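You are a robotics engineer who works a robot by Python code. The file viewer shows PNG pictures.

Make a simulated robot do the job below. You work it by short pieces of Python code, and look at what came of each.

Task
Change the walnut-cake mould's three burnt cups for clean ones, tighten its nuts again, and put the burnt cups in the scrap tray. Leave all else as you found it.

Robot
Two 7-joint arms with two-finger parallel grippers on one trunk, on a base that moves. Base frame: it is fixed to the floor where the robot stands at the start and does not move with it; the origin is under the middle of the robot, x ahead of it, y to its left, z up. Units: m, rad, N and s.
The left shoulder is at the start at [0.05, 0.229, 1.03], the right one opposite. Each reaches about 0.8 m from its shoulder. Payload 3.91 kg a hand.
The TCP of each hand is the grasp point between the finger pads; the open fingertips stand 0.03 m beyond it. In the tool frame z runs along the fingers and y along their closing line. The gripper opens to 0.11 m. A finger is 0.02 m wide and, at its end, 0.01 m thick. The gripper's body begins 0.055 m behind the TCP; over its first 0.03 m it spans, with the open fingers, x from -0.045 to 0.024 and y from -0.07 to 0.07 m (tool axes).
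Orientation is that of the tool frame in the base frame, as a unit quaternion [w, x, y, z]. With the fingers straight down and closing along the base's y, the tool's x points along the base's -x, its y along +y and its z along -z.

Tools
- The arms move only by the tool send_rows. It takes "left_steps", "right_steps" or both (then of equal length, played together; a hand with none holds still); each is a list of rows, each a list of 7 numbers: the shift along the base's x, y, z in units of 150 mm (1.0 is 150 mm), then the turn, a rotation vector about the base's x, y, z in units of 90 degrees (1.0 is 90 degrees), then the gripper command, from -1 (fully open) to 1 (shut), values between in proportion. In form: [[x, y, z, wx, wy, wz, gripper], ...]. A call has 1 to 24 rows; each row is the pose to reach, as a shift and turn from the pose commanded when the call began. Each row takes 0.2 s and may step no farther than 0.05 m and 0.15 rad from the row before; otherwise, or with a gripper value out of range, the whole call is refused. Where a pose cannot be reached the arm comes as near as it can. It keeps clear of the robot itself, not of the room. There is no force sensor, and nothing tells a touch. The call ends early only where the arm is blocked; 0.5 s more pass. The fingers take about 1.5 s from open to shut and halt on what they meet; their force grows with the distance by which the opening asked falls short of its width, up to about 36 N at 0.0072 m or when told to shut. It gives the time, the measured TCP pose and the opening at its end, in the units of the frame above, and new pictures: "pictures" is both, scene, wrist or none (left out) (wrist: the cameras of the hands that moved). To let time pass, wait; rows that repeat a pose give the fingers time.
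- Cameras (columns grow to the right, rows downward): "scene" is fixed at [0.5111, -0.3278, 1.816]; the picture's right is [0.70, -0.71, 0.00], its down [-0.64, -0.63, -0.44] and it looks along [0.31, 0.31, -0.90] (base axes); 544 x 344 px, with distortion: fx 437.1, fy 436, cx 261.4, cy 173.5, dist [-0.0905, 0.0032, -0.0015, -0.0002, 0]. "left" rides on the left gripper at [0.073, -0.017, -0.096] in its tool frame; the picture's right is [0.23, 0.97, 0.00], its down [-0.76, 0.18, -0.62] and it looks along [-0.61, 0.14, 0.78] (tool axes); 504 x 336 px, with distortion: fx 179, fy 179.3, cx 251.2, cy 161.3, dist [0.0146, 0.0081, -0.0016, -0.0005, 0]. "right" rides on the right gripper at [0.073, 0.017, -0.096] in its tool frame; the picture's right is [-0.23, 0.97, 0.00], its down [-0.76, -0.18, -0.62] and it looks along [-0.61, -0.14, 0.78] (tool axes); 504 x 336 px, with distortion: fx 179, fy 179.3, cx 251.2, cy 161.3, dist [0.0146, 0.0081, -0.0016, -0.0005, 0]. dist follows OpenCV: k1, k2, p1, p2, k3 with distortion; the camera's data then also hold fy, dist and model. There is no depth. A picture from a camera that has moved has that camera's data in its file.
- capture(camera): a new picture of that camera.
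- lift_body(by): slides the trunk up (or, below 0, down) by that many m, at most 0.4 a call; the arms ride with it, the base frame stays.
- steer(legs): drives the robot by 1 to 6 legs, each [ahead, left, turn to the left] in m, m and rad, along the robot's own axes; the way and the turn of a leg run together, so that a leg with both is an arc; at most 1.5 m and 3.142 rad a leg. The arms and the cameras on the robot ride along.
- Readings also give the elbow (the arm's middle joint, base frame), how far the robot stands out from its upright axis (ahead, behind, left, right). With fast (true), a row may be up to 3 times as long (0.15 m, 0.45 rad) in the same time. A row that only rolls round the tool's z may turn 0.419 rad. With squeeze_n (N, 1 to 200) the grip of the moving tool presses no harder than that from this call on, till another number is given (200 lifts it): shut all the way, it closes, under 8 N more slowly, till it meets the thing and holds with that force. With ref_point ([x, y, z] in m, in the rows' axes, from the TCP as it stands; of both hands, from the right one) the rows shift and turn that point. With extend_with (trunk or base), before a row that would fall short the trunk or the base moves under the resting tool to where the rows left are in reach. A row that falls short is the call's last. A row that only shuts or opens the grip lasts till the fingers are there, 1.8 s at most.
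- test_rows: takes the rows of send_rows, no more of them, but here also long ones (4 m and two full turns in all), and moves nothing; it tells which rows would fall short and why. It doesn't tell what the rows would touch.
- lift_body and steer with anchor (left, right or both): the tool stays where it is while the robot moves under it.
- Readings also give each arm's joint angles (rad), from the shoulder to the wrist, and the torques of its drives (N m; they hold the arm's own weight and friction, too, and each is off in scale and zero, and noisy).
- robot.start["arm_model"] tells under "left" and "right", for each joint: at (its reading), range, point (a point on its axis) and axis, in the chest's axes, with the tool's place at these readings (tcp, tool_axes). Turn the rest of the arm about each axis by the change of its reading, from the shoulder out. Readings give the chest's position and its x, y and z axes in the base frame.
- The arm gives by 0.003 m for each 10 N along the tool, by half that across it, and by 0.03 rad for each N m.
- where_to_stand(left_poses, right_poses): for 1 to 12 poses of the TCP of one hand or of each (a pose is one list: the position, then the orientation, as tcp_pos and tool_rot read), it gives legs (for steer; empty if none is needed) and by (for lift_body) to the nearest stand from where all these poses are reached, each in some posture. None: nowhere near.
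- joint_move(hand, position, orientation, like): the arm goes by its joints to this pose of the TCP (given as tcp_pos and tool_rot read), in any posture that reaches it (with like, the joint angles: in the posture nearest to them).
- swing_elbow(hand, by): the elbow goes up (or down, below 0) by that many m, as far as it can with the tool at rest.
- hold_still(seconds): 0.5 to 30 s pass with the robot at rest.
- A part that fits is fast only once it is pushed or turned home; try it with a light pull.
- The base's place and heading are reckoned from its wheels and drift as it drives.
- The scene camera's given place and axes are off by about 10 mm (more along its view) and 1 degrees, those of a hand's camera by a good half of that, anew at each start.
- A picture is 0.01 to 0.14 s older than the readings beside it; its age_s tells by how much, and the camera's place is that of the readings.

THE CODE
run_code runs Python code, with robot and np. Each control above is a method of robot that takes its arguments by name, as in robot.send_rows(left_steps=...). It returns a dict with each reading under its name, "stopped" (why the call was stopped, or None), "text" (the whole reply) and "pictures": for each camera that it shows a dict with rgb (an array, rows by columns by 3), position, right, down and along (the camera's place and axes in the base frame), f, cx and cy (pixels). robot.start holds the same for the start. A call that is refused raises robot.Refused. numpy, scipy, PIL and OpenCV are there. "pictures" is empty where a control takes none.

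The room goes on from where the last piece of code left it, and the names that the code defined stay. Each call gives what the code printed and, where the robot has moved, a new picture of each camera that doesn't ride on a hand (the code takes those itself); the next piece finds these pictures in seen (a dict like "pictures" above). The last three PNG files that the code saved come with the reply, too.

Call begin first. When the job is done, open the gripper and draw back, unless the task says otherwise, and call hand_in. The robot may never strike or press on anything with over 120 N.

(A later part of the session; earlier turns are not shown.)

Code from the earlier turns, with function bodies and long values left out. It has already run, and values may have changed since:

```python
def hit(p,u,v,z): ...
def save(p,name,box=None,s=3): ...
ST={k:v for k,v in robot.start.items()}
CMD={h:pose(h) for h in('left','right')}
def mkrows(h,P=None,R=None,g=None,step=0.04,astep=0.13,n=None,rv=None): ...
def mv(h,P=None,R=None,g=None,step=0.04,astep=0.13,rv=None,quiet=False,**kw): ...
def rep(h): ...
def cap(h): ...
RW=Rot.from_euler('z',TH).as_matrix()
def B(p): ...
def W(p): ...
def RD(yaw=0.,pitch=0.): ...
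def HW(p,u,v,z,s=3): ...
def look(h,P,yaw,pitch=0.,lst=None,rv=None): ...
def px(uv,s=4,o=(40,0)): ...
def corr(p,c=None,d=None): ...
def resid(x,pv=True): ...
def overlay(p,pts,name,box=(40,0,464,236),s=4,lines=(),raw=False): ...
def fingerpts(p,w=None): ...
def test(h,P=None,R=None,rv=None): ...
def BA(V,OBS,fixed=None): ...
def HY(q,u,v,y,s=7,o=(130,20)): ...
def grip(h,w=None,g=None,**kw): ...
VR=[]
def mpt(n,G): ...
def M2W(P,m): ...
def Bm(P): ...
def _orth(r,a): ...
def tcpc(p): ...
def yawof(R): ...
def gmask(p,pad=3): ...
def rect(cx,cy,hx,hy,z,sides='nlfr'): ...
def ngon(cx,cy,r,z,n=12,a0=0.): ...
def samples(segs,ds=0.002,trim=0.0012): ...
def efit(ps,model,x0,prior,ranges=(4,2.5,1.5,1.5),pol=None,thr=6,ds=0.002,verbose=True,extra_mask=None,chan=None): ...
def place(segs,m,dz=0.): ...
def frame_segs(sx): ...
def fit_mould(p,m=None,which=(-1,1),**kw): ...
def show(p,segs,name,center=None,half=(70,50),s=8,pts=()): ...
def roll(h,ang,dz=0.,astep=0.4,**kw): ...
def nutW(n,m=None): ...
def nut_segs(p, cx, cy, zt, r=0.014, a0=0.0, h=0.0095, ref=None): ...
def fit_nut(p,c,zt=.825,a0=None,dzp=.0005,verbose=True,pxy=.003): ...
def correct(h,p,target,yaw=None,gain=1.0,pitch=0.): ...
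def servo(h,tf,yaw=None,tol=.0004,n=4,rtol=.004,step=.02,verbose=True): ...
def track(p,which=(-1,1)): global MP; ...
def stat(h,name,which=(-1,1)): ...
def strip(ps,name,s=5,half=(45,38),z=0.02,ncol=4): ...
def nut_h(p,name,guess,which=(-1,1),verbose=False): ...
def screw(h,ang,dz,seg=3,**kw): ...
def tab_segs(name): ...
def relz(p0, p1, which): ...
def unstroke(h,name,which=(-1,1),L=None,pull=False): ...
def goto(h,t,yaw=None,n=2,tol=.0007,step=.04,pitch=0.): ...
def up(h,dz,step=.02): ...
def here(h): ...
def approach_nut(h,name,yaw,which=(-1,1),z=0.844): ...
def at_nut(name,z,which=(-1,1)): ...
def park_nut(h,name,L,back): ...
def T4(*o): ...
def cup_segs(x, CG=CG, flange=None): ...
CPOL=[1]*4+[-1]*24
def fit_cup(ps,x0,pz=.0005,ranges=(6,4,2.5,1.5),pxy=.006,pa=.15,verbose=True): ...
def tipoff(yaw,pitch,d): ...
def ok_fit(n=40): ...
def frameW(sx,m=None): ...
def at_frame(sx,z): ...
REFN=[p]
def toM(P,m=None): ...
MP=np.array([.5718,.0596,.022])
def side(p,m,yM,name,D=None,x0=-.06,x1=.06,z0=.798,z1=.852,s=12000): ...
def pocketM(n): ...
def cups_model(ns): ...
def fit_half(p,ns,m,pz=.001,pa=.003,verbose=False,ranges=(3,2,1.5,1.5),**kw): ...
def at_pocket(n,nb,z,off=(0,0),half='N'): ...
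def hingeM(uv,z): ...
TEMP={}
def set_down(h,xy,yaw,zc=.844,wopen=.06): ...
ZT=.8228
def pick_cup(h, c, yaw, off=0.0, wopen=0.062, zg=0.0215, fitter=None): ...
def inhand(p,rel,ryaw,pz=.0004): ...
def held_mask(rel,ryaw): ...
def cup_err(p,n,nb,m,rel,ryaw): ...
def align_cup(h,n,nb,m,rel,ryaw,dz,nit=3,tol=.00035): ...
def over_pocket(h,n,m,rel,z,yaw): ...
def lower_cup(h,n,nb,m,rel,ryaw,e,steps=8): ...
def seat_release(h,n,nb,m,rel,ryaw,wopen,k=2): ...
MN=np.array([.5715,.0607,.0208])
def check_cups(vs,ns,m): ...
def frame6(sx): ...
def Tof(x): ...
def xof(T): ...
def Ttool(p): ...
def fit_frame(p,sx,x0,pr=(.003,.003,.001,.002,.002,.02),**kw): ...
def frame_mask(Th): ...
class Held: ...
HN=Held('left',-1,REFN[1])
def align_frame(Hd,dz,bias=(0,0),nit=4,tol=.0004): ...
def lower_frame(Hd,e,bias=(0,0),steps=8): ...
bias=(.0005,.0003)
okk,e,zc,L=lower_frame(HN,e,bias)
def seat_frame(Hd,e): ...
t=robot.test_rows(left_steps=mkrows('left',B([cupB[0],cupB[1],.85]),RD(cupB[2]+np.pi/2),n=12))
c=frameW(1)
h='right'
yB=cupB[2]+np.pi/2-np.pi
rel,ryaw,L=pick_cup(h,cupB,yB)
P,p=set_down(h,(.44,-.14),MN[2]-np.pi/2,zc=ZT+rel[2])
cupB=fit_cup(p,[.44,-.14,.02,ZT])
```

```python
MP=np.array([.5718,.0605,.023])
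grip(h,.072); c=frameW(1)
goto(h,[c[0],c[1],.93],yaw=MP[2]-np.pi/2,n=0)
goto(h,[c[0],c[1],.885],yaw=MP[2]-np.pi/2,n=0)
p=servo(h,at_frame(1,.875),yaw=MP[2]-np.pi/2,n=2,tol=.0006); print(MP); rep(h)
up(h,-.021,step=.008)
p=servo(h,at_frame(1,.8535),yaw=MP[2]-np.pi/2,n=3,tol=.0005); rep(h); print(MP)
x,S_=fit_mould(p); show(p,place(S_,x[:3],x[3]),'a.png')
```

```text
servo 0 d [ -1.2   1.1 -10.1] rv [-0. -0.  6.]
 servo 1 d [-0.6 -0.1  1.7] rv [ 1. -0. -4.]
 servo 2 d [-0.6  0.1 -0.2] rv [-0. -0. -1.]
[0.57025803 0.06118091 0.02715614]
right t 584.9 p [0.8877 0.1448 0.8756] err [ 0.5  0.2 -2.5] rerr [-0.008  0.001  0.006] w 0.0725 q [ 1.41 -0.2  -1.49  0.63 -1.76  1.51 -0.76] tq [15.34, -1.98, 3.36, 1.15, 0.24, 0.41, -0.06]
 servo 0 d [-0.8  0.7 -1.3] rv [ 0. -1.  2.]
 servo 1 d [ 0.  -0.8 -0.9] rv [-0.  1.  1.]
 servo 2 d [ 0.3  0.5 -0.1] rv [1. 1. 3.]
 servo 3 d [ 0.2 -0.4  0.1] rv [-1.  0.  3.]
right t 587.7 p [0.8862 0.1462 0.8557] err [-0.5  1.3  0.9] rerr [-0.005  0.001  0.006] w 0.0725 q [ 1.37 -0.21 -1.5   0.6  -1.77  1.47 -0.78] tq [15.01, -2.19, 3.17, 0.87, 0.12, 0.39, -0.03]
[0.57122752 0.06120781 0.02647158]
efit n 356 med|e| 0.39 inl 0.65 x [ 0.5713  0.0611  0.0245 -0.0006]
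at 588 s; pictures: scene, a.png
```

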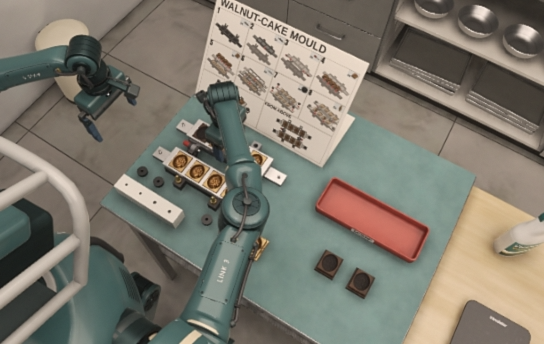

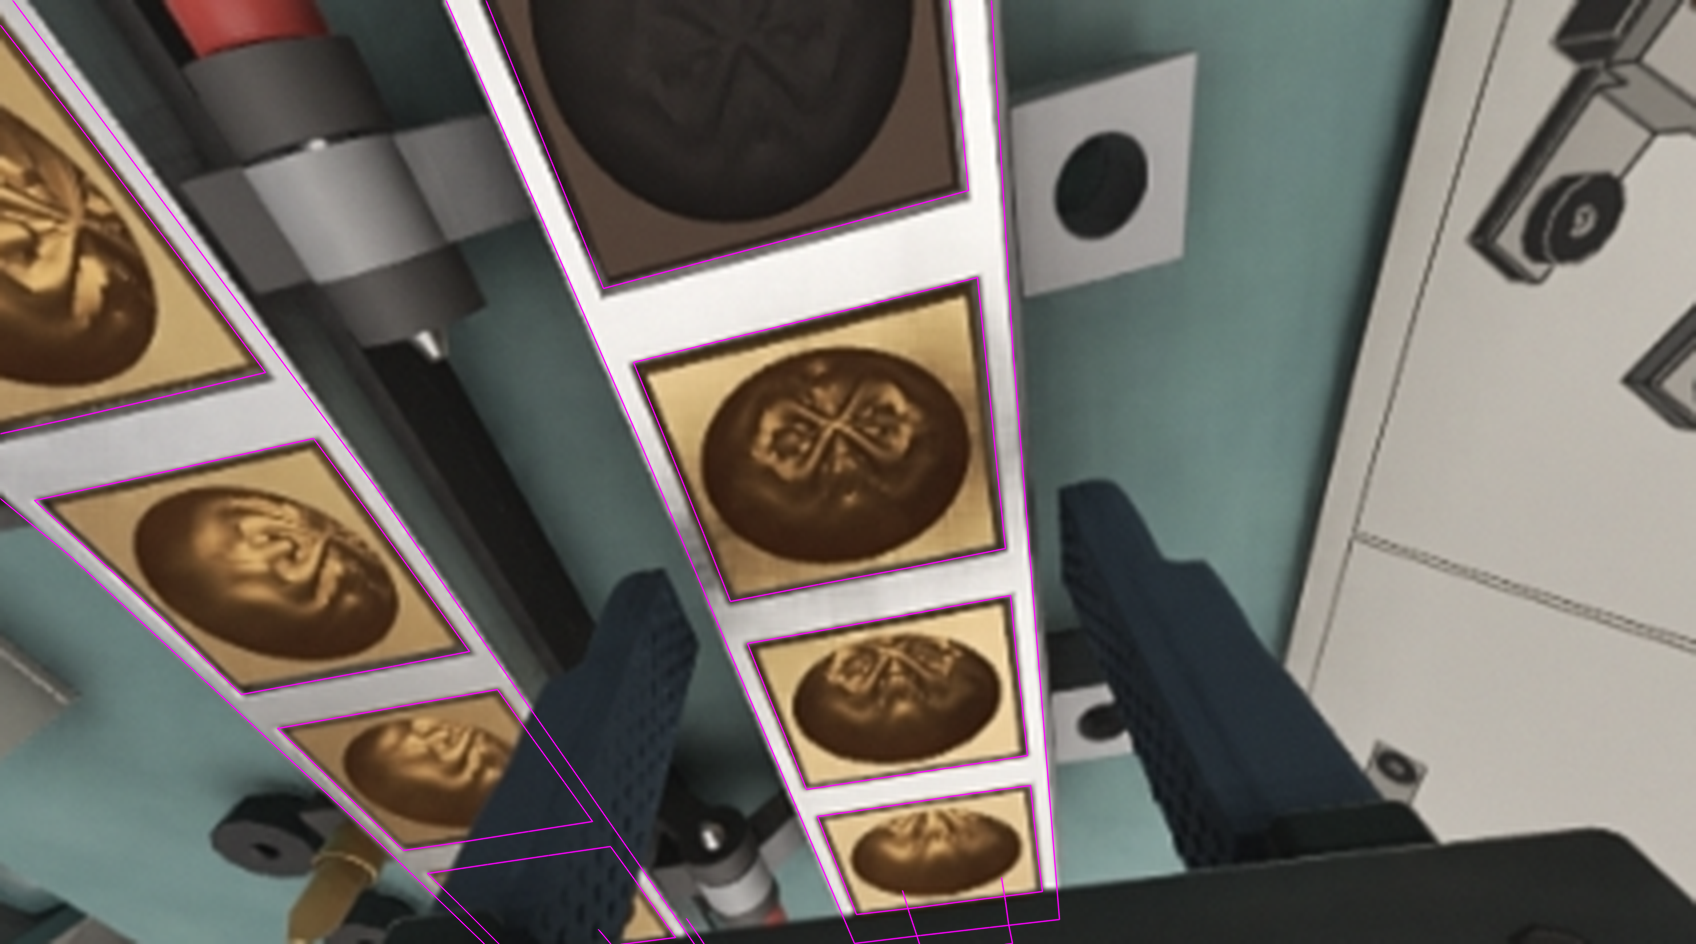

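```python
REFF=[p]
grip(h,g=1.0); rep(h); REFF.append(cap(h))
assert .05<ST['right_width']<.063
free=True
for dz in (.004,.005,.006,.008):
    up(h,dz,step=.004); rep(h); REFF.append(cap(h))
    if ST['right_joint torques'][0]>19.5: print('resists'); free=False; break
HF=Held('right',1,REFF[1])
for p in REFF[1:]:
    e,r,q=HF.err(p); print((e*1000).round(1),(r*1000).round(1),np.round(q,2),HF.slip(p))
strip([REFF[1],REFF[3],REFF[-1]],'a.png',ncol=3,s=3,half=(100,100))
```

```text
right t 588.7 p [0.8863 0.146  0.8556] err [-0.4  1.1  0.8] rerr [-0.007 -0.    -0.001] w 0.0588 q [ 1.37 -0.21 -1.5   0.6  -1.77  1.47 -0.77] tq [15.49, -2.95, 2.84, 0.79, 0.24, 0.37, -0.1]
right t 589.5 p [0.8854 0.1461 0.8576] err [-1.3  1.2 -1.2] rerr [-0.007 -0.    -0.001] w 0.0588 q [ 1.38 -0.21 -1.5   0.61 -1.77  1.48 -0.76] tq [16.44, -2.26, 3.3, 1.35, 0.27, 0.37, -0.12]
right t 590.3 p [0.8868 0.1457 0.8629] err [ 0.1  0.8 -0.9] rerr [-0.007 -0.    -0.001] w 0.0588 q [ 1.38 -0.2  -1.5   0.62 -1.77  1.48 -0.76] tq [16.83, -2.27, 3.53, 1.2, 0.17, 0.42, -0.05]
right t 591.1 p [0.8862 0.1469 0.8697] err [-0.5  2.  -0.1] rerr [-0.007 -0.    -0.001] w 0.0588 q [ 1.4  -0.2  -1.5   0.63 -1.76  1.5  -0.76] tq [16.55, -2.34, 3.55, 0.85, 0.28, 0.39, -0.07]
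right t 592.3 p [0.8872 0.147  0.8762] err [ 0.5  2.1 -1.6] rerr [-0.007 -0.    -0.001] w 0.0588 q [ 1.41 -0.2  -1.49  0.62 -1.76  1.51 -0.76] tq [16.08, -3.02, 3.09, 1.18, 0.19, 0.28, -0.11]
held [6.227e-01 6.290e-02 8.338e-01 7.000e-04 4.000e-04 2.790e-02] [2.58e+02 2.40e-01 8.00e-01]
other [5.202e-01 6.010e-02 8.333e-01 4.000e-04 6.800e-03 2.230e-02] [2.04e+02 1.30e-01 8.80e-01]
[-0.  0.  0.] [-0.1 -0.1  0. ] [2.04e+02 1.40e-01 8.80e-01] (array([ 0.1,  0. , -0. ,  0.6,  8.4, -0.2]), array([258.  ,   0.27,   0.83]))
[0.  0.  2.9] [-0.4 -1.4  0.5] [2.07e+02 1.10e-01 8.80e-01] (array([ 0.1, -0. , -0.1,  2.3, 10.8, -0.5]), array([258.  ,   0.3 ,   0.77]))
[0.2 0.1 7.9] [-0.7 -1.8  1.1] [2.1e+02 1.1e-01 8.8e-01] (array([ 0.1,  0.4,  0.2,  0.9,  3.4, -0. ]), array([257.  ,   0.26,   0.9 ]))
[ 0.2 -0.5 13.7] [ 1.1 -0.5 -1.2] [2.17e+02 1.10e-01 9.30e-01] (array([0.1, 0.4, 0.1, 0.2, 4.4, 0.1]), array([2.57e+02, 2.40e-01, 8.60e-01]))
[ 2.2  0.1 23.4] [ 4.1 -7.3 -3.3] [2.3e+02 9.0e-02 9.0e-01] (array([0. , 0.4, 0. , 0.1, 1.8, 0.1]), array([2.58e+02, 2.50e-01, 8.30e-01]))
at 592 s; pictures: scene, a.png
```

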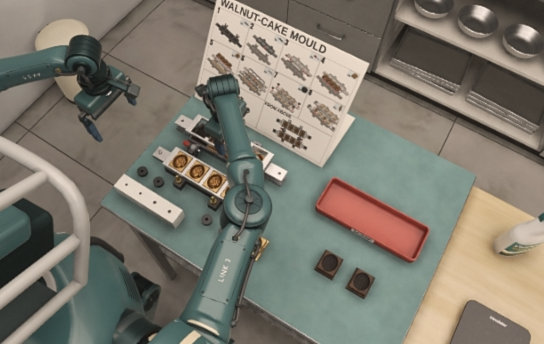

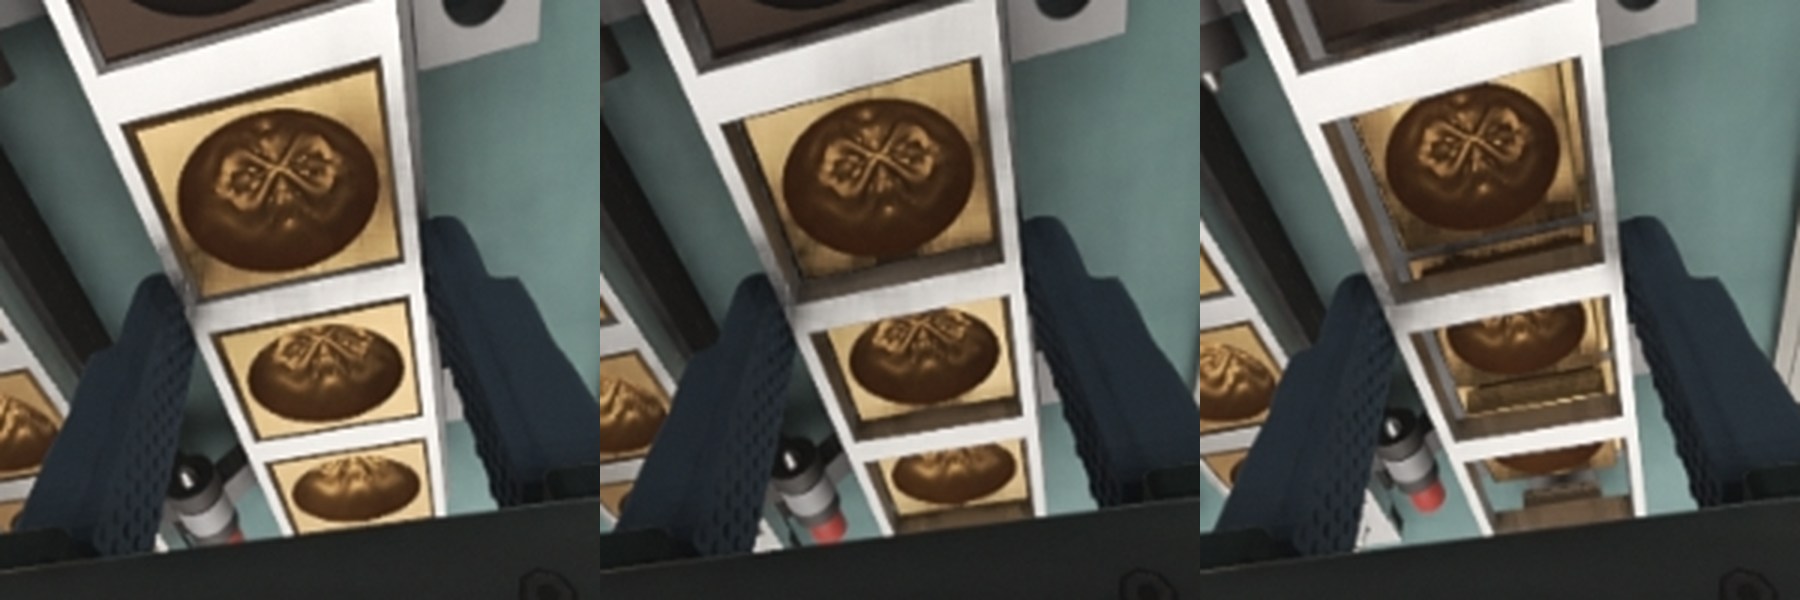

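```python
up(h,.02,step=.008); REFF.append(cap(h)); up(h,.08)
test(h,B([.59,-.44,1.03]))
mv(h,B([.59,-.44,1.03]),step=.025); REFF.append(cap(h)); print(HF.slip(REFF[-1]))
h='left'; grip(h,.0545)
MF=np.array([.5708,.0615,.027])
p=goto(h,[.60,.07,.96],yaw=MF[2]+np.pi/2,n=0); FARREF=p
MF=fit_half(p,['F2','F3','F4'],MF,pa=.02,verbose=True)[:3]
xn=fit_frame(p,-1,np.r_[frameW(-1),0,0,MP[2]]); print('near frame',xn.round(4),efit.q)
c=M2W(pocketM('F1')+[.001,.0135,0],MF)[0]
goto(h,[c[0],c[1],.90],yaw=MF[2]+np.pi/2,n=0)
up(h,-.025)
p=servo(h,at_pocket('F1',['F2'],.872,off=(.001,.0135),half='F'),yaw=MF[2]+np.pi/2,n=3,tol=.0006); rep(h)
x=fit_half(p,['F2'],MF,verbose=True); P,R=tcpc(p); w=ST['left_width']/2
foot=np.concatenate([np.array(rect(*W(P+R@[0,sy*(w+.005),0])[:2],.005,.01,.8245)) for sy in(-1,1)])
save(FARREF,'a.png',box=(40,0,464,236),s=3)
show(p,np.r_[place(cups_model(['F1','F2'])[0],x[:3],x[3]),foot],'b.png',center=c,half=(90,75),s=7)
```

```text
every row is in reach
right t 599.0 p [ 0.9661 -0.3519  1.0287] err [ 1.3 -0.1 -1.3] rerr [-0.005 -0.002  0.   ] w 0.0588 q [ 1.6   0.98 -1.33  1.18 -1.66  1.82 -1.4 ] tq [13.76, -1.93, 5.29, 0.76, 0.17, 0.4, -0.04]
(array([-0.1,  0. , -0.2,  1.6,  1.6, -1. ]), array([246.  ,   0.29,   0.75]))
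efit n 280 med|e| 0.18 inl 0.98 x [ 5.734e-01  6.060e-02  2.630e-02 -1.000e-04]
near frame [ 5.218e-01  5.920e-02  8.328e-01 -5.000e-04  3.150e-02  1.950e-02] (307, np.float64(0.1320849907466936), np.float64(0.9348534201954397))
 servo 0 d [-0.3 -5.5  0.9] rv [-2. -4. -0.]
 servo 1 d [-3.4  1.9 -4. ] rv [ 1.  6. -2.]
 servo 2 d [-0.6 -0.8  0.3] rv [ 5. -2. -0.]
 servo 3 d [0.3 0.3 0.3] rv [-6.  3. -1.]
left t 605.2 p [0.8642 0.236  0.8728] err [ 2.6 -1.2 -0.2] rerr [ 0.002  0.001 -0.001] w 0.0544 q [ 1.36  0.45 -1.46  1.23 -1.76  1.53 -0.78] tq [23.88, -0.37, 3.69, 0.32, 0.03, -0.15, -0.08]
efit n 105 med|e| 0.21 inl 0.96 x [0.5715 0.0607 0.0268 0.0015]
at 605 s; pictures: scene, a.png, b.png
```

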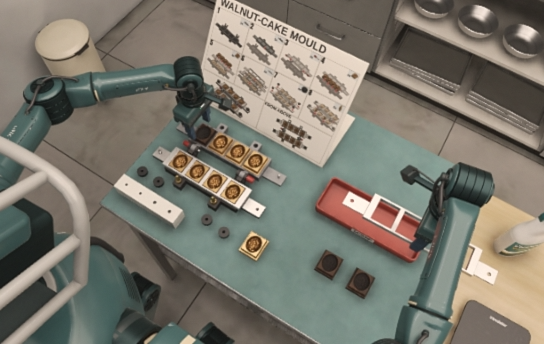

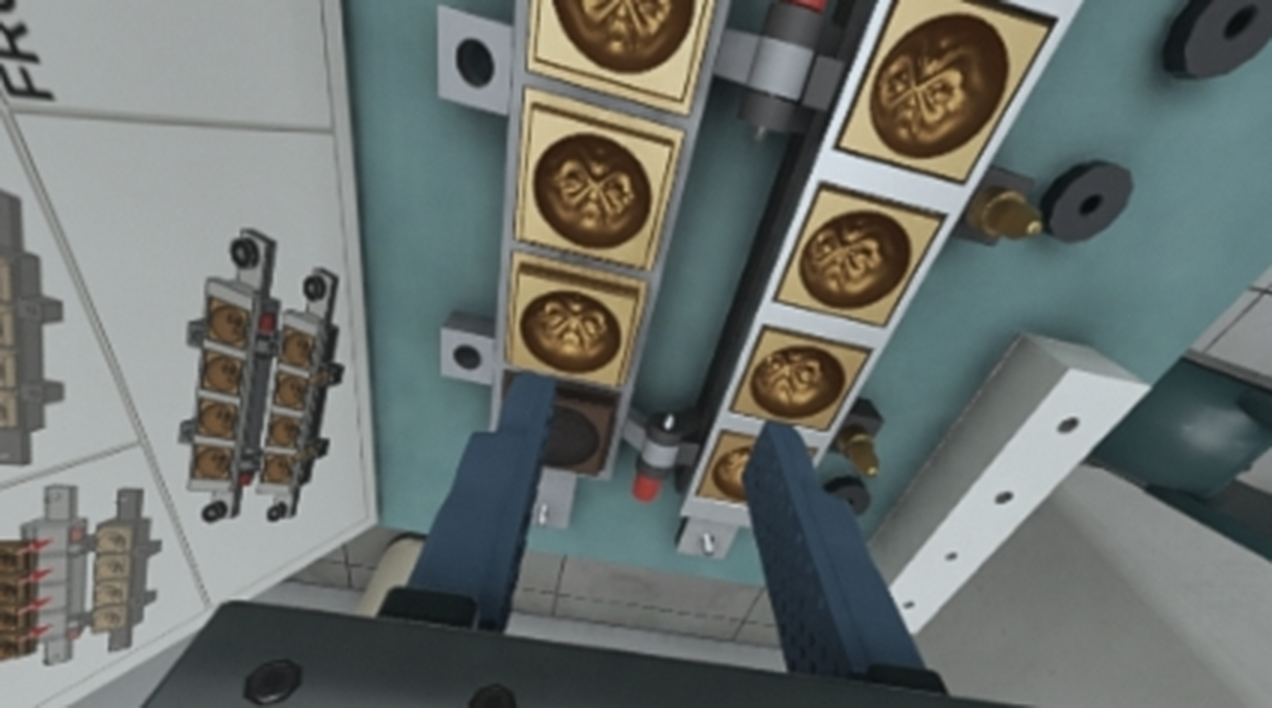

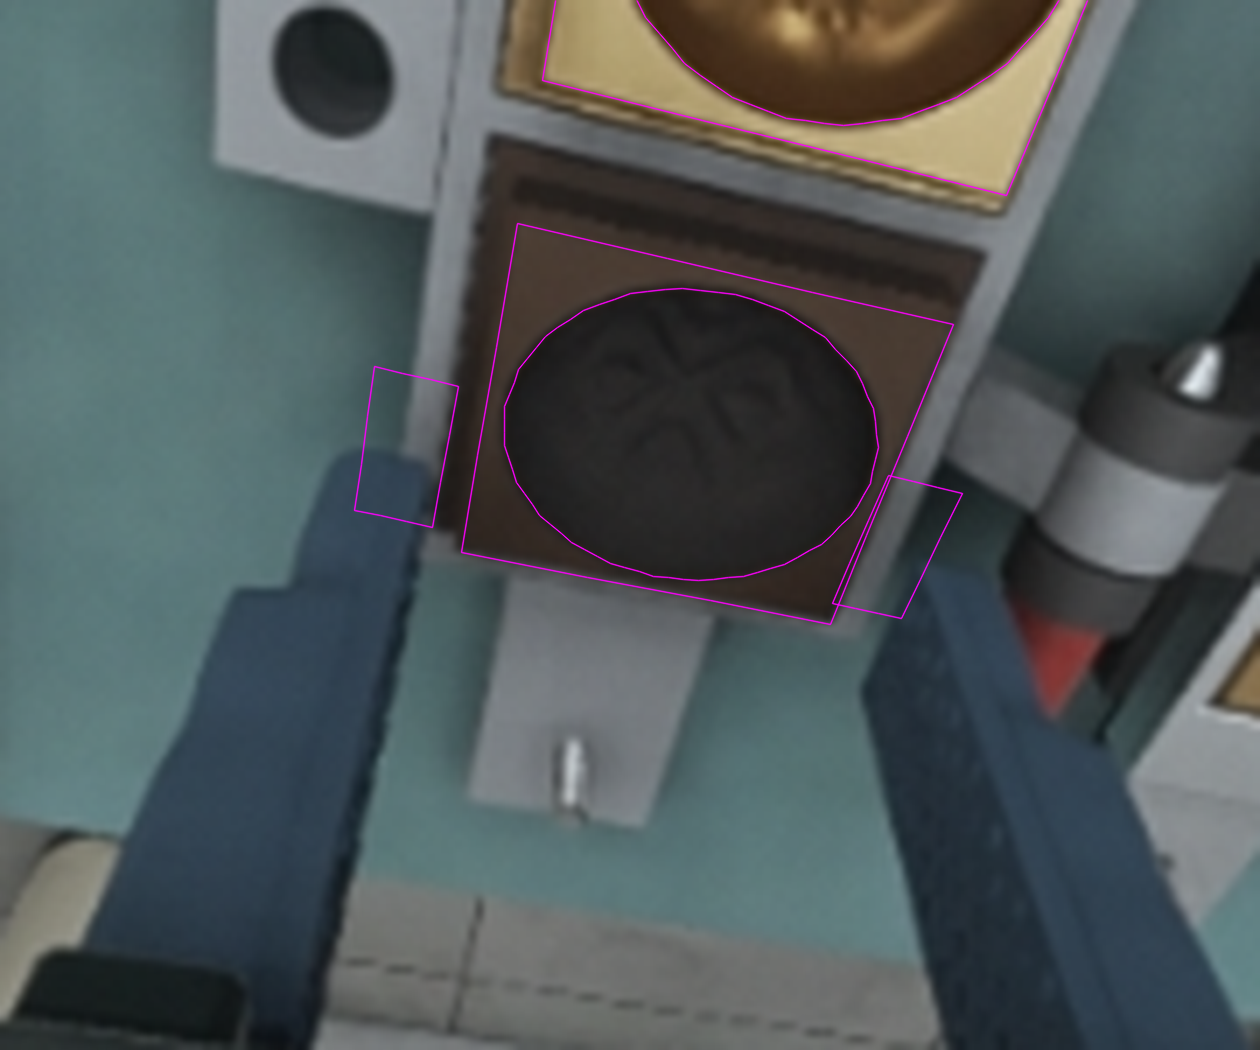

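```python
MF=np.array([.5715,.0607,.0268])
up(h,-.008,step=.004)
p=servo(h,at_pocket('F1',['F2'],.864,off=(.0002,.0135),half='F'),n=3,tol=.0005); t0=ST['left_joint torques']
up(h,-.0095,step=.003); rep(h); print(t0)
p=servo(h,at_pocket('F1',['F2'],.8545,off=(0,.0135),half='F'),n=2,tol=.0007); rep(h)
grip(h,g=1.0); rep(h); L=[p,cap(h)]; zF1=W(tcpc(L[1])[0])[2]-fit_half(L[1],['F2'],MF)[3]; print(zF1)
assert .044<ST['left_width']<.052
for dz in (.005,.008,.012):
    up(h,dz,step=.004); rep(h); L.append(cap(h))
    if ST['left_joint torques'][0]>27.5: print('resists'); break
strip([L[0],L[1],L[-1]],'a.png',ncol=3,s=4,half=(70,80))
```

```text
servo 0 d [0.6 0.2 0.7] rv [-5.  2.  0.]
 servo 1 d [-1.2  0.3 -0.1] rv [-2. -5.  0.]
 servo 2 d [-1.3  0.3 -0.1] rv [6. 1. 0.]
 servo 3 d [ 2.2 -0.4  0.2] rv [-5.  4.  0.]
left t 608.7 p [0.8614 0.2366 0.8541] err [ 1.8 -1.1 -1.8] rerr [ 0.005  0.003 -0.001] w 0.0544 q [ 1.34  0.45 -1.47  1.23 -1.77  1.5  -0.78] tq [23.4, 0.37, 3.9, 0.42, 0.07, 0.0, -0.09]
[23.77, -0.08, 3.57, 0.09, 0.11, 0.01, -0.07]
 servo 0 d [ 1.7 -1.2  1.2] rv [-5.  3.  0.]
 servo 1 d [-0.2 -1.4  0. ] rv [ 6. -1.  0.]
 servo 2 d [-0.1  0.7  0.1] rv [-4.  4.  0.]
left t 609.9 p [0.8634 0.2353 0.8545] err [ 1.7 -0.1 -2.5] rerr [ 0.001  0.001 -0.001] w 0.0544 q [ 1.34  0.44 -1.47  1.22 -1.77  1.5  -0.78] tq [23.37, -0.62, 3.68, 0.8, 0.02, -0.02, -0.06]
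left t 610.9 p [0.8634 0.2352 0.8544] err [ 1.7 -0.2 -2.6] rerr [0.003 0.001 0.001] w 0.0497 q [ 1.34  0.44 -1.47  1.22 -1.77  1.5  -0.78] tq [23.09, -0.9, 3.49, 0.4, 0.11, -0.08, -0.08]
0.854218974797094
left t 611.6 p [0.864  0.2353 0.8597] err [ 2.3 -0.1 -2.3] rerr [0.003 0.001 0.001] w 0.0497 q [ 1.35  0.44 -1.47  1.22 -1.77  1.51 -0.78] tq [24.41, -0.58, 3.89, 0.02, 0.18, 0.14, -0.09]
left t 612.7 p [0.864  0.2363 0.8693] err [ 2.3  0.9 -0.7] rerr [0.003 0.001 0.001] w 0.0497 q [ 1.36  0.45 -1.46  1.23 -1.76  1.52 -0.78] tq [24.62, -0.34, 4.01, 0.25, 0.16, 0.06, -0.13]
left t 613.9 p [0.8645 0.2347 0.8812] err [ 2.8 -0.7 -0.8] rerr [0.003 0.004 0.001] w 0.0497 q [ 1.38  0.45 -1.46  1.23 -1.75  1.54 -0.77] tq [24.84, -1.39, 3.91, 0.13, 0.1, -0.01, -0.12]
at 614 s; pictures: scene, a.png
```

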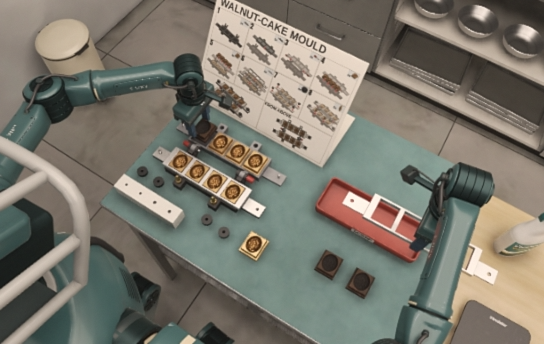

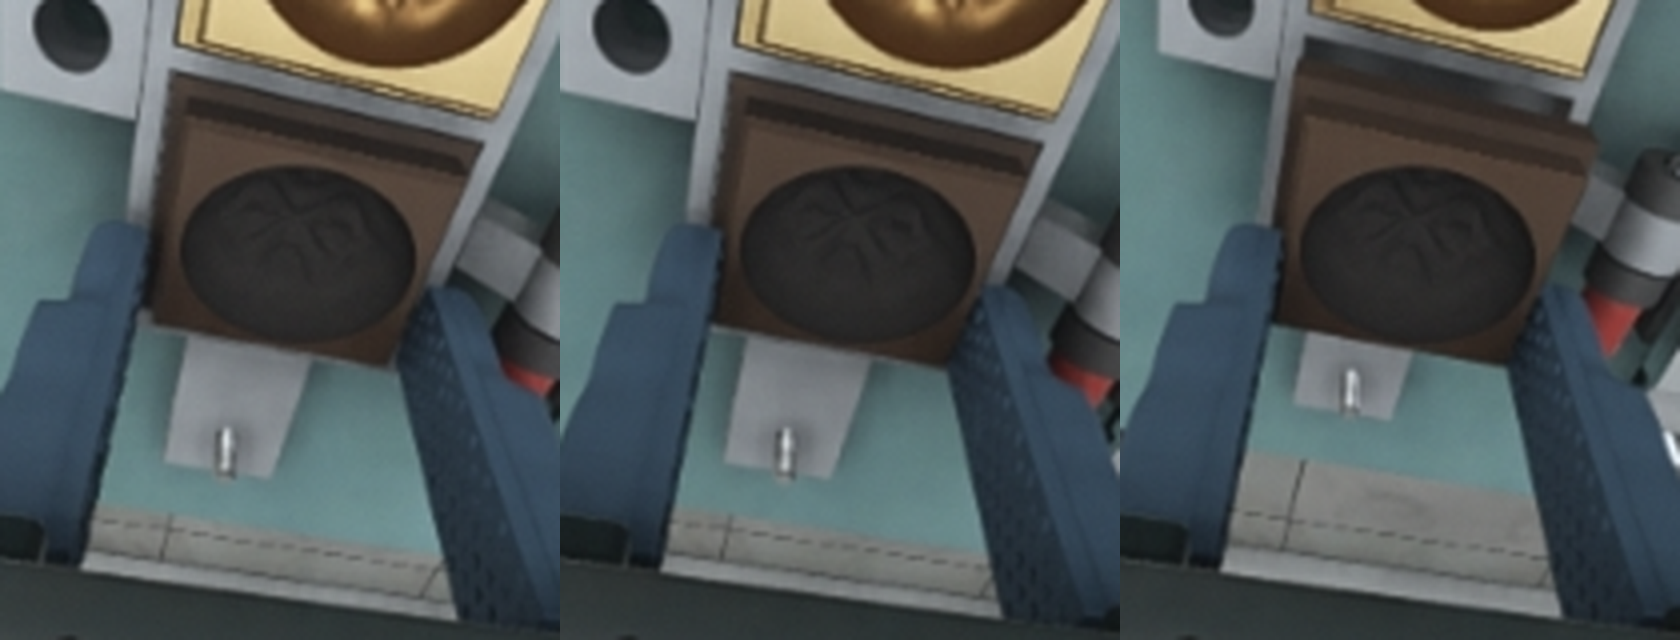

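```python
def servo(h,tf,yaw=None,tol=.0004,n=4,rtol=.008,step=.02,verbose=True):
    rtol=max(rtol,.008)
    for i in range(n+1):
        p=cap(h); t=tf(p); d,rv=correct(h,p,t,yaw)
        if verbose: print(' servo',i,'d',(RW.T@d*1000).round(1),'rv',(RW.T@rv*1000).round(0))
        if (np.abs(d).max()<tol and np.abs(rv).max()<rtol) or i==n: return p
        rv=rv*0 if np.abs(rv).max()<rtol else rv*(1 if np.abs(rv).max()>.03 else .7)
        mv(h,CMD[h][0]+d*np.where(np.abs(d)>.003,1,.7),rv=rv,step=step,quiet=True)
up(h,.04)
P,p=set_down(h,(.525,-.15),MF[2]+np.pi/2,zc=.8447); TEMP['F1']=(P[0]+[0,-.0135,0],P[1]); save(p,'a.png',box=(40,0,464,236),s=3)
rel,ryaw,L=pick_cup(h,cupB,np.pi/2,off=-.0135,zg=.022)
print(inhand(L[2],rel,ryaw),efit.q)
strip(L,'b.png',ncol=3,s=4,half=(70,80))
```

```text
(array([ 0.52395883, -0.15015821,  0.84576228]), np.float64(1.599509971797903)) [20.87, -2.45, 2.7, 0.63, 0.13, -0.14, -0.08] [20.73, -2.6, 2.28, 1.01, 0.02, -0.09, -0.04]
 servo 0 d [-0.2 -1.5 -1.7] rv [6. 1. 5.]
 servo 1 d [ 0.  -3.4  3.6] rv [5. 2. 3.]
 servo 2 d [ 0.8  3.5 -3.9] rv [5. 1. 5.]
left t 629.2 p [ 0.7492 -0.0813  0.8484] err [ 1.6 -0.  -2.4] rerr [ 0.002 -0.005 -0.   ] w 0.0494 q [ 1.31 -0.13 -1.6   1.38 -1.83  1.53 -0.03] tq [18.53, -2.85, 3.98, 0.78, 0.05, -0.13, -0.12]
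in hand [10.4 -0.3 23.7] -0.0046 [44.    0.07  0.93]
(array([ 0.43892967, -0.13803197,  3.15784017,  0.84474723]), array([9.91418388e-03, 1.34813433e-05, 2.44041484e-02])) (68, np.float64(0.16345013306706985), np.float64(0.9705882352941176))
at 631 s; pictures: scene, a.png, b.png
```

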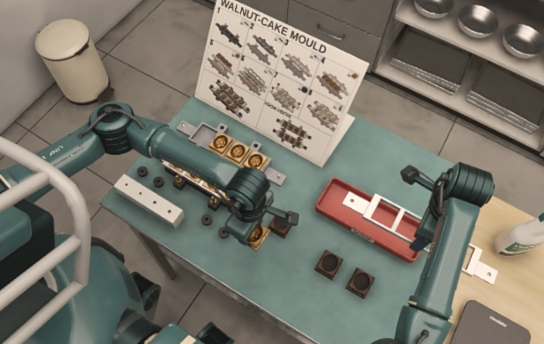

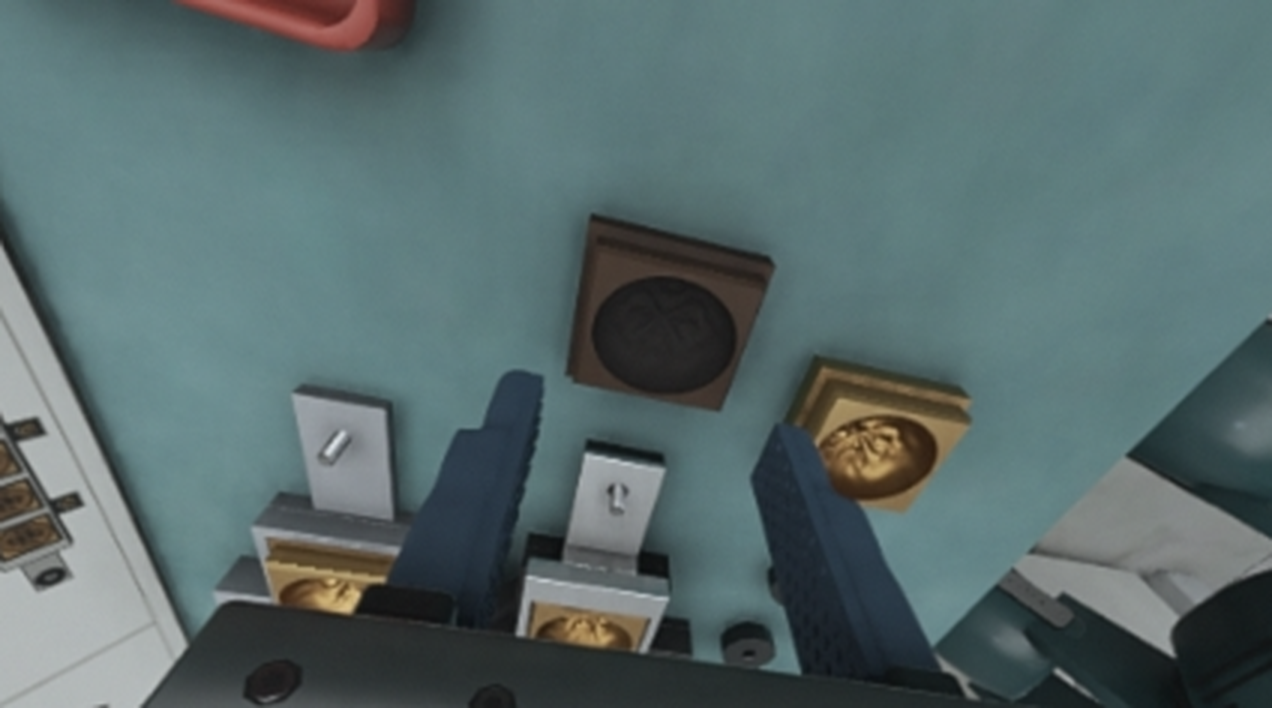

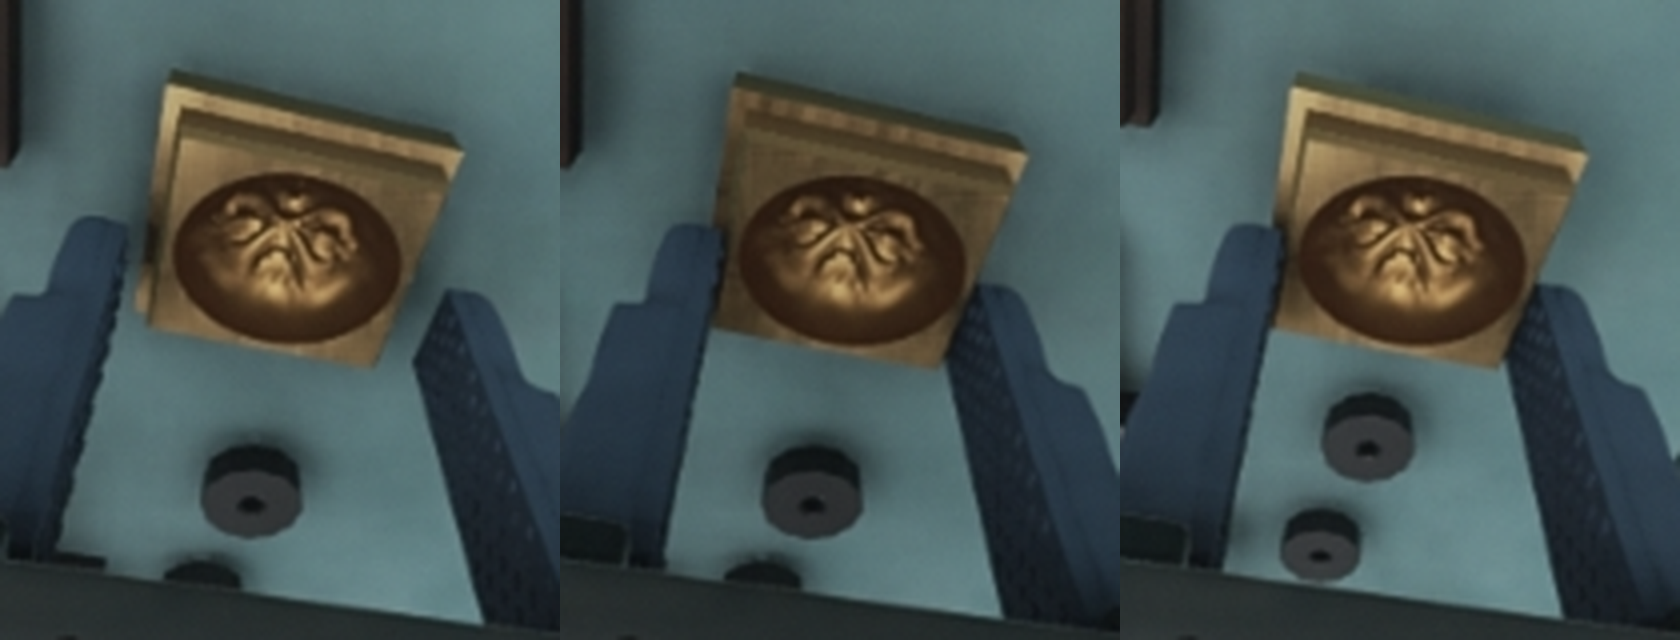

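```python
CH=[1.2,0,-.5]
def fit_cup(ps,x0,pz=.0005,ranges=(6,4,2.5,1.5),pxy=.006,pa=.15,verbose=True):
    return efit(ps,cup_segs,x0,[pxy,pxy,pa,pz],pol=CPOL,ds=.002,ranges=ranges,verbose=verbose,chan=CH,thr=4)
for p in L[:2]: x=fit_cup(p,[.4396,-.1384,.0213,ZT]); print(W(tcpc(p)[0]).round(4))
zg0=W(tcpc(L[1])[0])
p=goto(h,zg0+[0,0,.01],n=1,step=.02); p=goto(h,zg0-[0,0,.0005],n=0,step=.004); rep(h)
grip(h,.062); up(h,.03); p=cap(h); cupB=fit_cup(p,[.4396,-.1384,.0213,ZT]); ok_fit()
up(h,.03)
rel,ryaw,L=pick_cup(h,cupB,np.pi/2,off=-.0135,zg=.022)
print(inhand(L[2],rel,ryaw),efit.q)
x=inhand(L[2],rel,ryaw)[0]; show(L[2],cup_segs(x),'a.png',center=x[[0,1,3]],half=(70,60),s=7)
```

```text
efit n 72 med|e| 0.13 inl 0.85 x [ 0.4409 -0.1387  0.0197  0.8234]
[ 0.4399 -0.1272  0.8496]
efit n 60 med|e| 0.11 inl 0.9 x [ 0.4414 -0.1414  0.0205  0.8306]
[ 0.4402 -0.1275  0.8496]
left t 634.4 p [ 0.7493 -0.0802  0.8502] err [ 1.5 -1.1  2.4] rerr [-0.005  0.002 -0.   ] w 0.0494 q [ 1.32 -0.13 -1.6   1.38 -1.81  1.52 -0.03] tq [17.87, -2.34, 3.35, 0.28, 0.03, -0.16, -0.21]
efit n 120 med|e| 0.2 inl 0.99 x [ 0.4404 -0.1362  0.0218  0.8232]
 servo 0 d [-0.7  0.  -1.5] rv [ 2. -1.  2.]
 servo 1 d [ 0.8 -0.5  0.2] rv [ 2. -2.  3.]
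 servo 2 d [-1.  -0.1 -0.4] rv [ 1. -2. -0.]
left t 642.7 p [ 0.7493 -0.0757  0.8469] err [ 3.5 -0.1  0.1] rerr [-0.003  0.002 -0.003] w 0.0494 q [ 1.31 -0.12 -1.6   1.39 -1.83  1.52 -0.04] tq [18.68, -2.68, 3.89, 0.76, 0.05, -0.09, -0.12]
in hand [13.7 -0.  22.6] -0.0107 [73.    0.19  0.81]
(array([ 0.43944509, -0.13575631,  3.22060427,  0.84451772]), array([ 0.01409531, -0.00031761,  0.02188246])) (78, np.float64(0.24229769544522273), np.float64(0.8717948717948718))
at 645 s; pictures: scene, a.png
```

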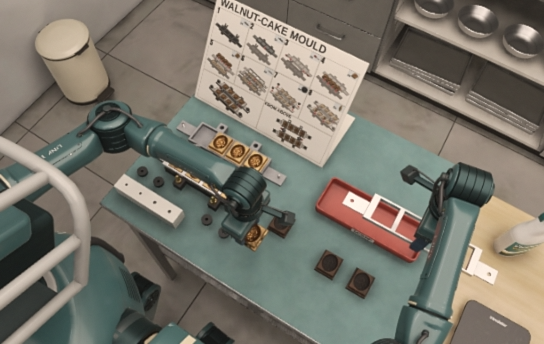

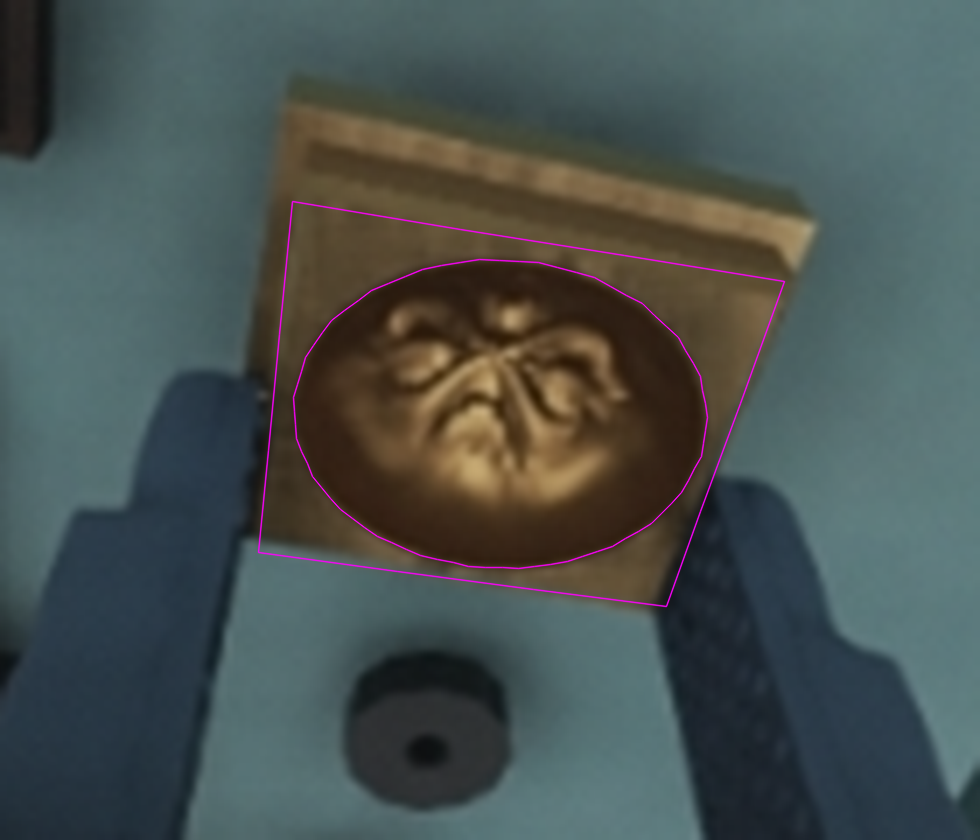

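```python
ryaw=0.
pa=cap(h)
pb=over_pocket(h,'F1',MF,rel,.92,MF[2]+np.pi/2)
pc=over_pocket(h,'F1',MF,rel,.888,MF[2]+np.pi/2)
out=[]
for p in (L[1],L[2],pa,pb,pc):
    for ch in (None,CH):
        P,R=tcpc(p); c=W(P+R@np.array([.0137,-.0002,.0224]))
        x=efit(p,cup_segs,[c[0],c[1],yawof(R)+np.pi/2,c[2]],[.002,.002,.002,.0002],pol=CPOL,ranges=(2.5,1.5,1.5),verbose=False,chan=ch,thr=5)
        r=R.T@(B(x[[0,1,3]])-P); print((r*1000).round(2),np.round(efit.q,2)); out.append(r)
rel=np.median(out,0); print(rel)
P,R=tcpc(pc); c=W(P+R@rel); xh=fit_half(pc,['F2'],MF,extra_mask=held_mask(rel,0),verbose=True)
show(pc,np.r_[cup_segs([c[0],c[1],yawof(R)+np.pi/2,c[2]]),place(cups_model(['F2'])[0],xh[:3],xh[3])],'a.png',center=c+[0,-.015,0],half=(90,85),s=6)
```

```text
[13.89 -0.23 22.08] [49.    0.12  0.84]
[13.79 -0.14 22.38] [71.    0.16  0.83]
[14.05 -0.31 21.78] [50.    0.12  0.76]
[14.04 -0.34 21.95] [73.    0.17  0.88]
[ 1.360e+01 -2.000e-02  2.251e+01] [77.    0.19  0.95]
[13.62 -0.07 22.49] [92.    0.18  0.84]
[13.7  -0.47 22.2 ] [71.    0.13  0.87]
[14.74 -0.96 19.52] [78.    0.24  0.73]
[13.62 -0.18 22.42] [74.    0.16  0.93]
[13.63 -0.16 22.42] [84.    0.16  0.81]
[ 0.01374536 -0.00020564  0.02228984]
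efit n 100 med|e| 0.16 inl 0.98 x [0.5721 0.0612 0.027  0.0017]
at 648 s; pictures: scene, a.png
```

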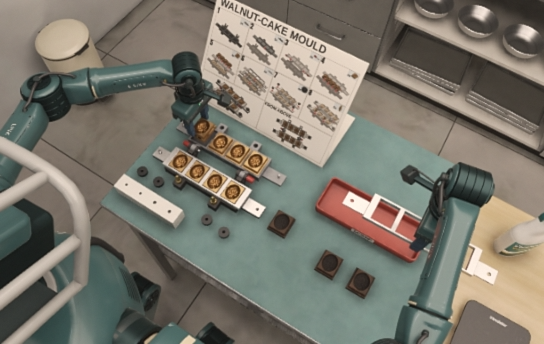

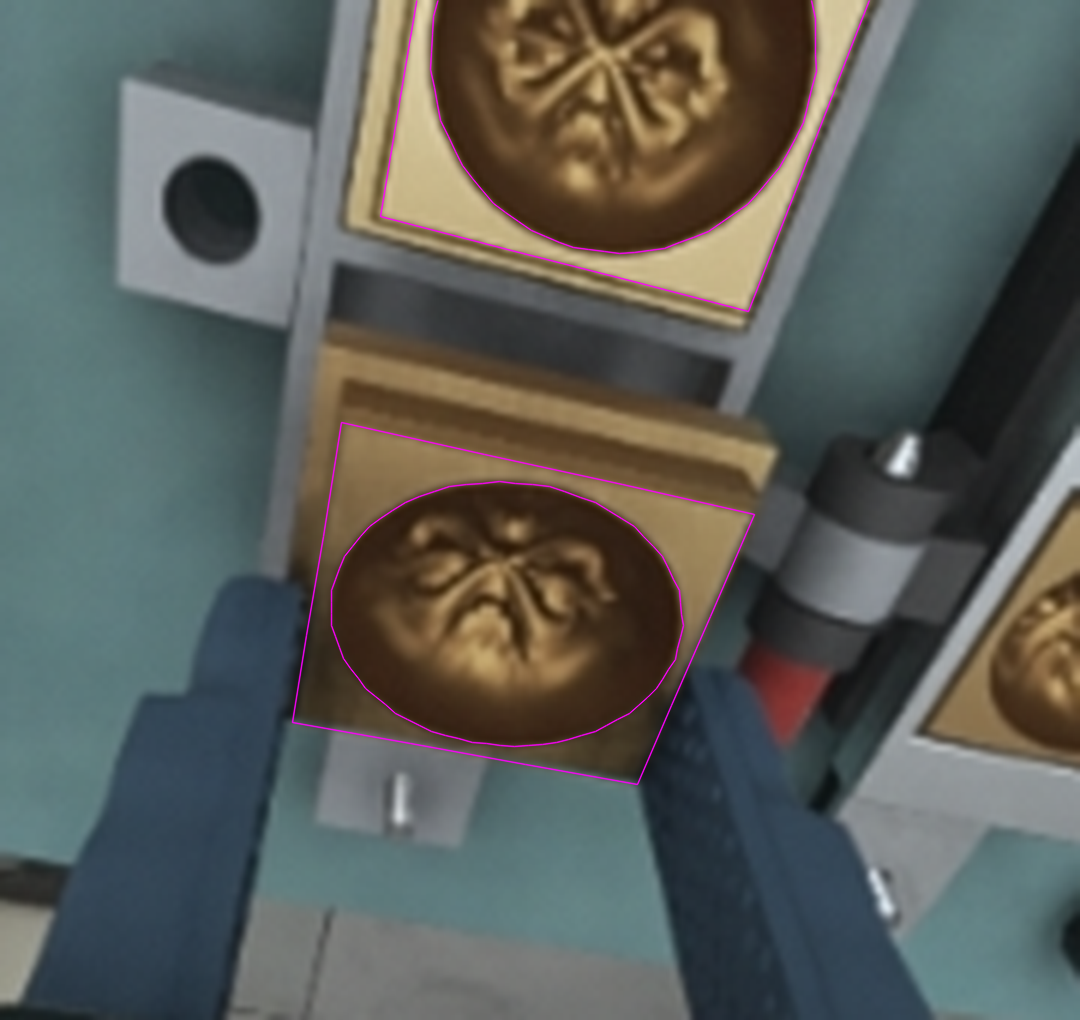

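```python
rel=np.array([.01365,-.00018,.0224]); MF=np.array([.5718,.0609,.027])
def cup_err(p,n,nb,m,rel,ryaw):
    x=fit_half(p,nb,m,extra_mask=held_mask(rel,ryaw),ranges=(4,3,2,1.5)); ok_fit(40); c=M2W(pocketM(n),x)[0]+[0,0,x[3]]
    P,R=tcpc(p); f=W(P+R@rel)
    return f-c,(yawof(R)+np.pi/2+ryaw-x[2]+np.pi/2)%np.pi-np.pi/2,x
align_cup(h,'F1',['F2'],MF,rel,ryaw,.026,nit=1)
p,e=align_cup(h,'F1',['F2'],MF,rel,ryaw,.015,nit=5,tol=.0004)
okk,e,zc,L=lower_cup(h,'F1',['F2'],MF,rel,ryaw,e)
strip([p,L[-1]],'b.png',ncol=2,s=5,half=(80,85))
```

```text
align e [-0.1  0.6 29.7] yaw 0.007 tilt [-0. -4.] tq [24.62, -1.04, 3.92, 0.69, 0.15, 0.01]
 align e [ 0.2  0.7 26.2] yaw -0.003 tilt [6. 3.] tq [23.38, -0.99, 4.14, 0.13, 0.12, -0.06]
 align e [ 0.2  0.7 26.2] yaw -0.003 tilt [6. 3.] tq [23.38, -0.99, 4.14, 0.13, 0.12, -0.06]
 align e [-1.   0.8 14.1] yaw -0.004 tilt [ 7. -0.] tq [24.83, -0.12, 4.17, 0.48, 0.18, 0.04]
 align e [-0.  -0.2 14.9] yaw -0.002 tilt [ 5. -0.] tq [24.6, -1.07, 3.94, -0.24, 0.18, 0.02]
 lower cmd 10.9 e [-0.6 -0.3 11.7] yaw -0.003 tq [23.47, -0.85, 3.73, 0.48, 0.17, -0.09]
 lower cmd 6.9 e [-0.  -0.6  6.8] yaw -0.002 tq [23.75, -0.21, 3.9, 0.39, 0.09, -0.16]
 lower cmd 2.9 e [-0.2 -0.9  2.9] yaw -0.001 tq [23.4, -0.41, 3.92, 0.59, 0.41, 0.02]
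 lower cmd -0.5 e [-0.2 -0.7  1.4] yaw -0.001 tq [21.76, -1.22, 2.96, 0.36, 0.62, 0.52]
at 654 s; pictures: scene, b.png
```

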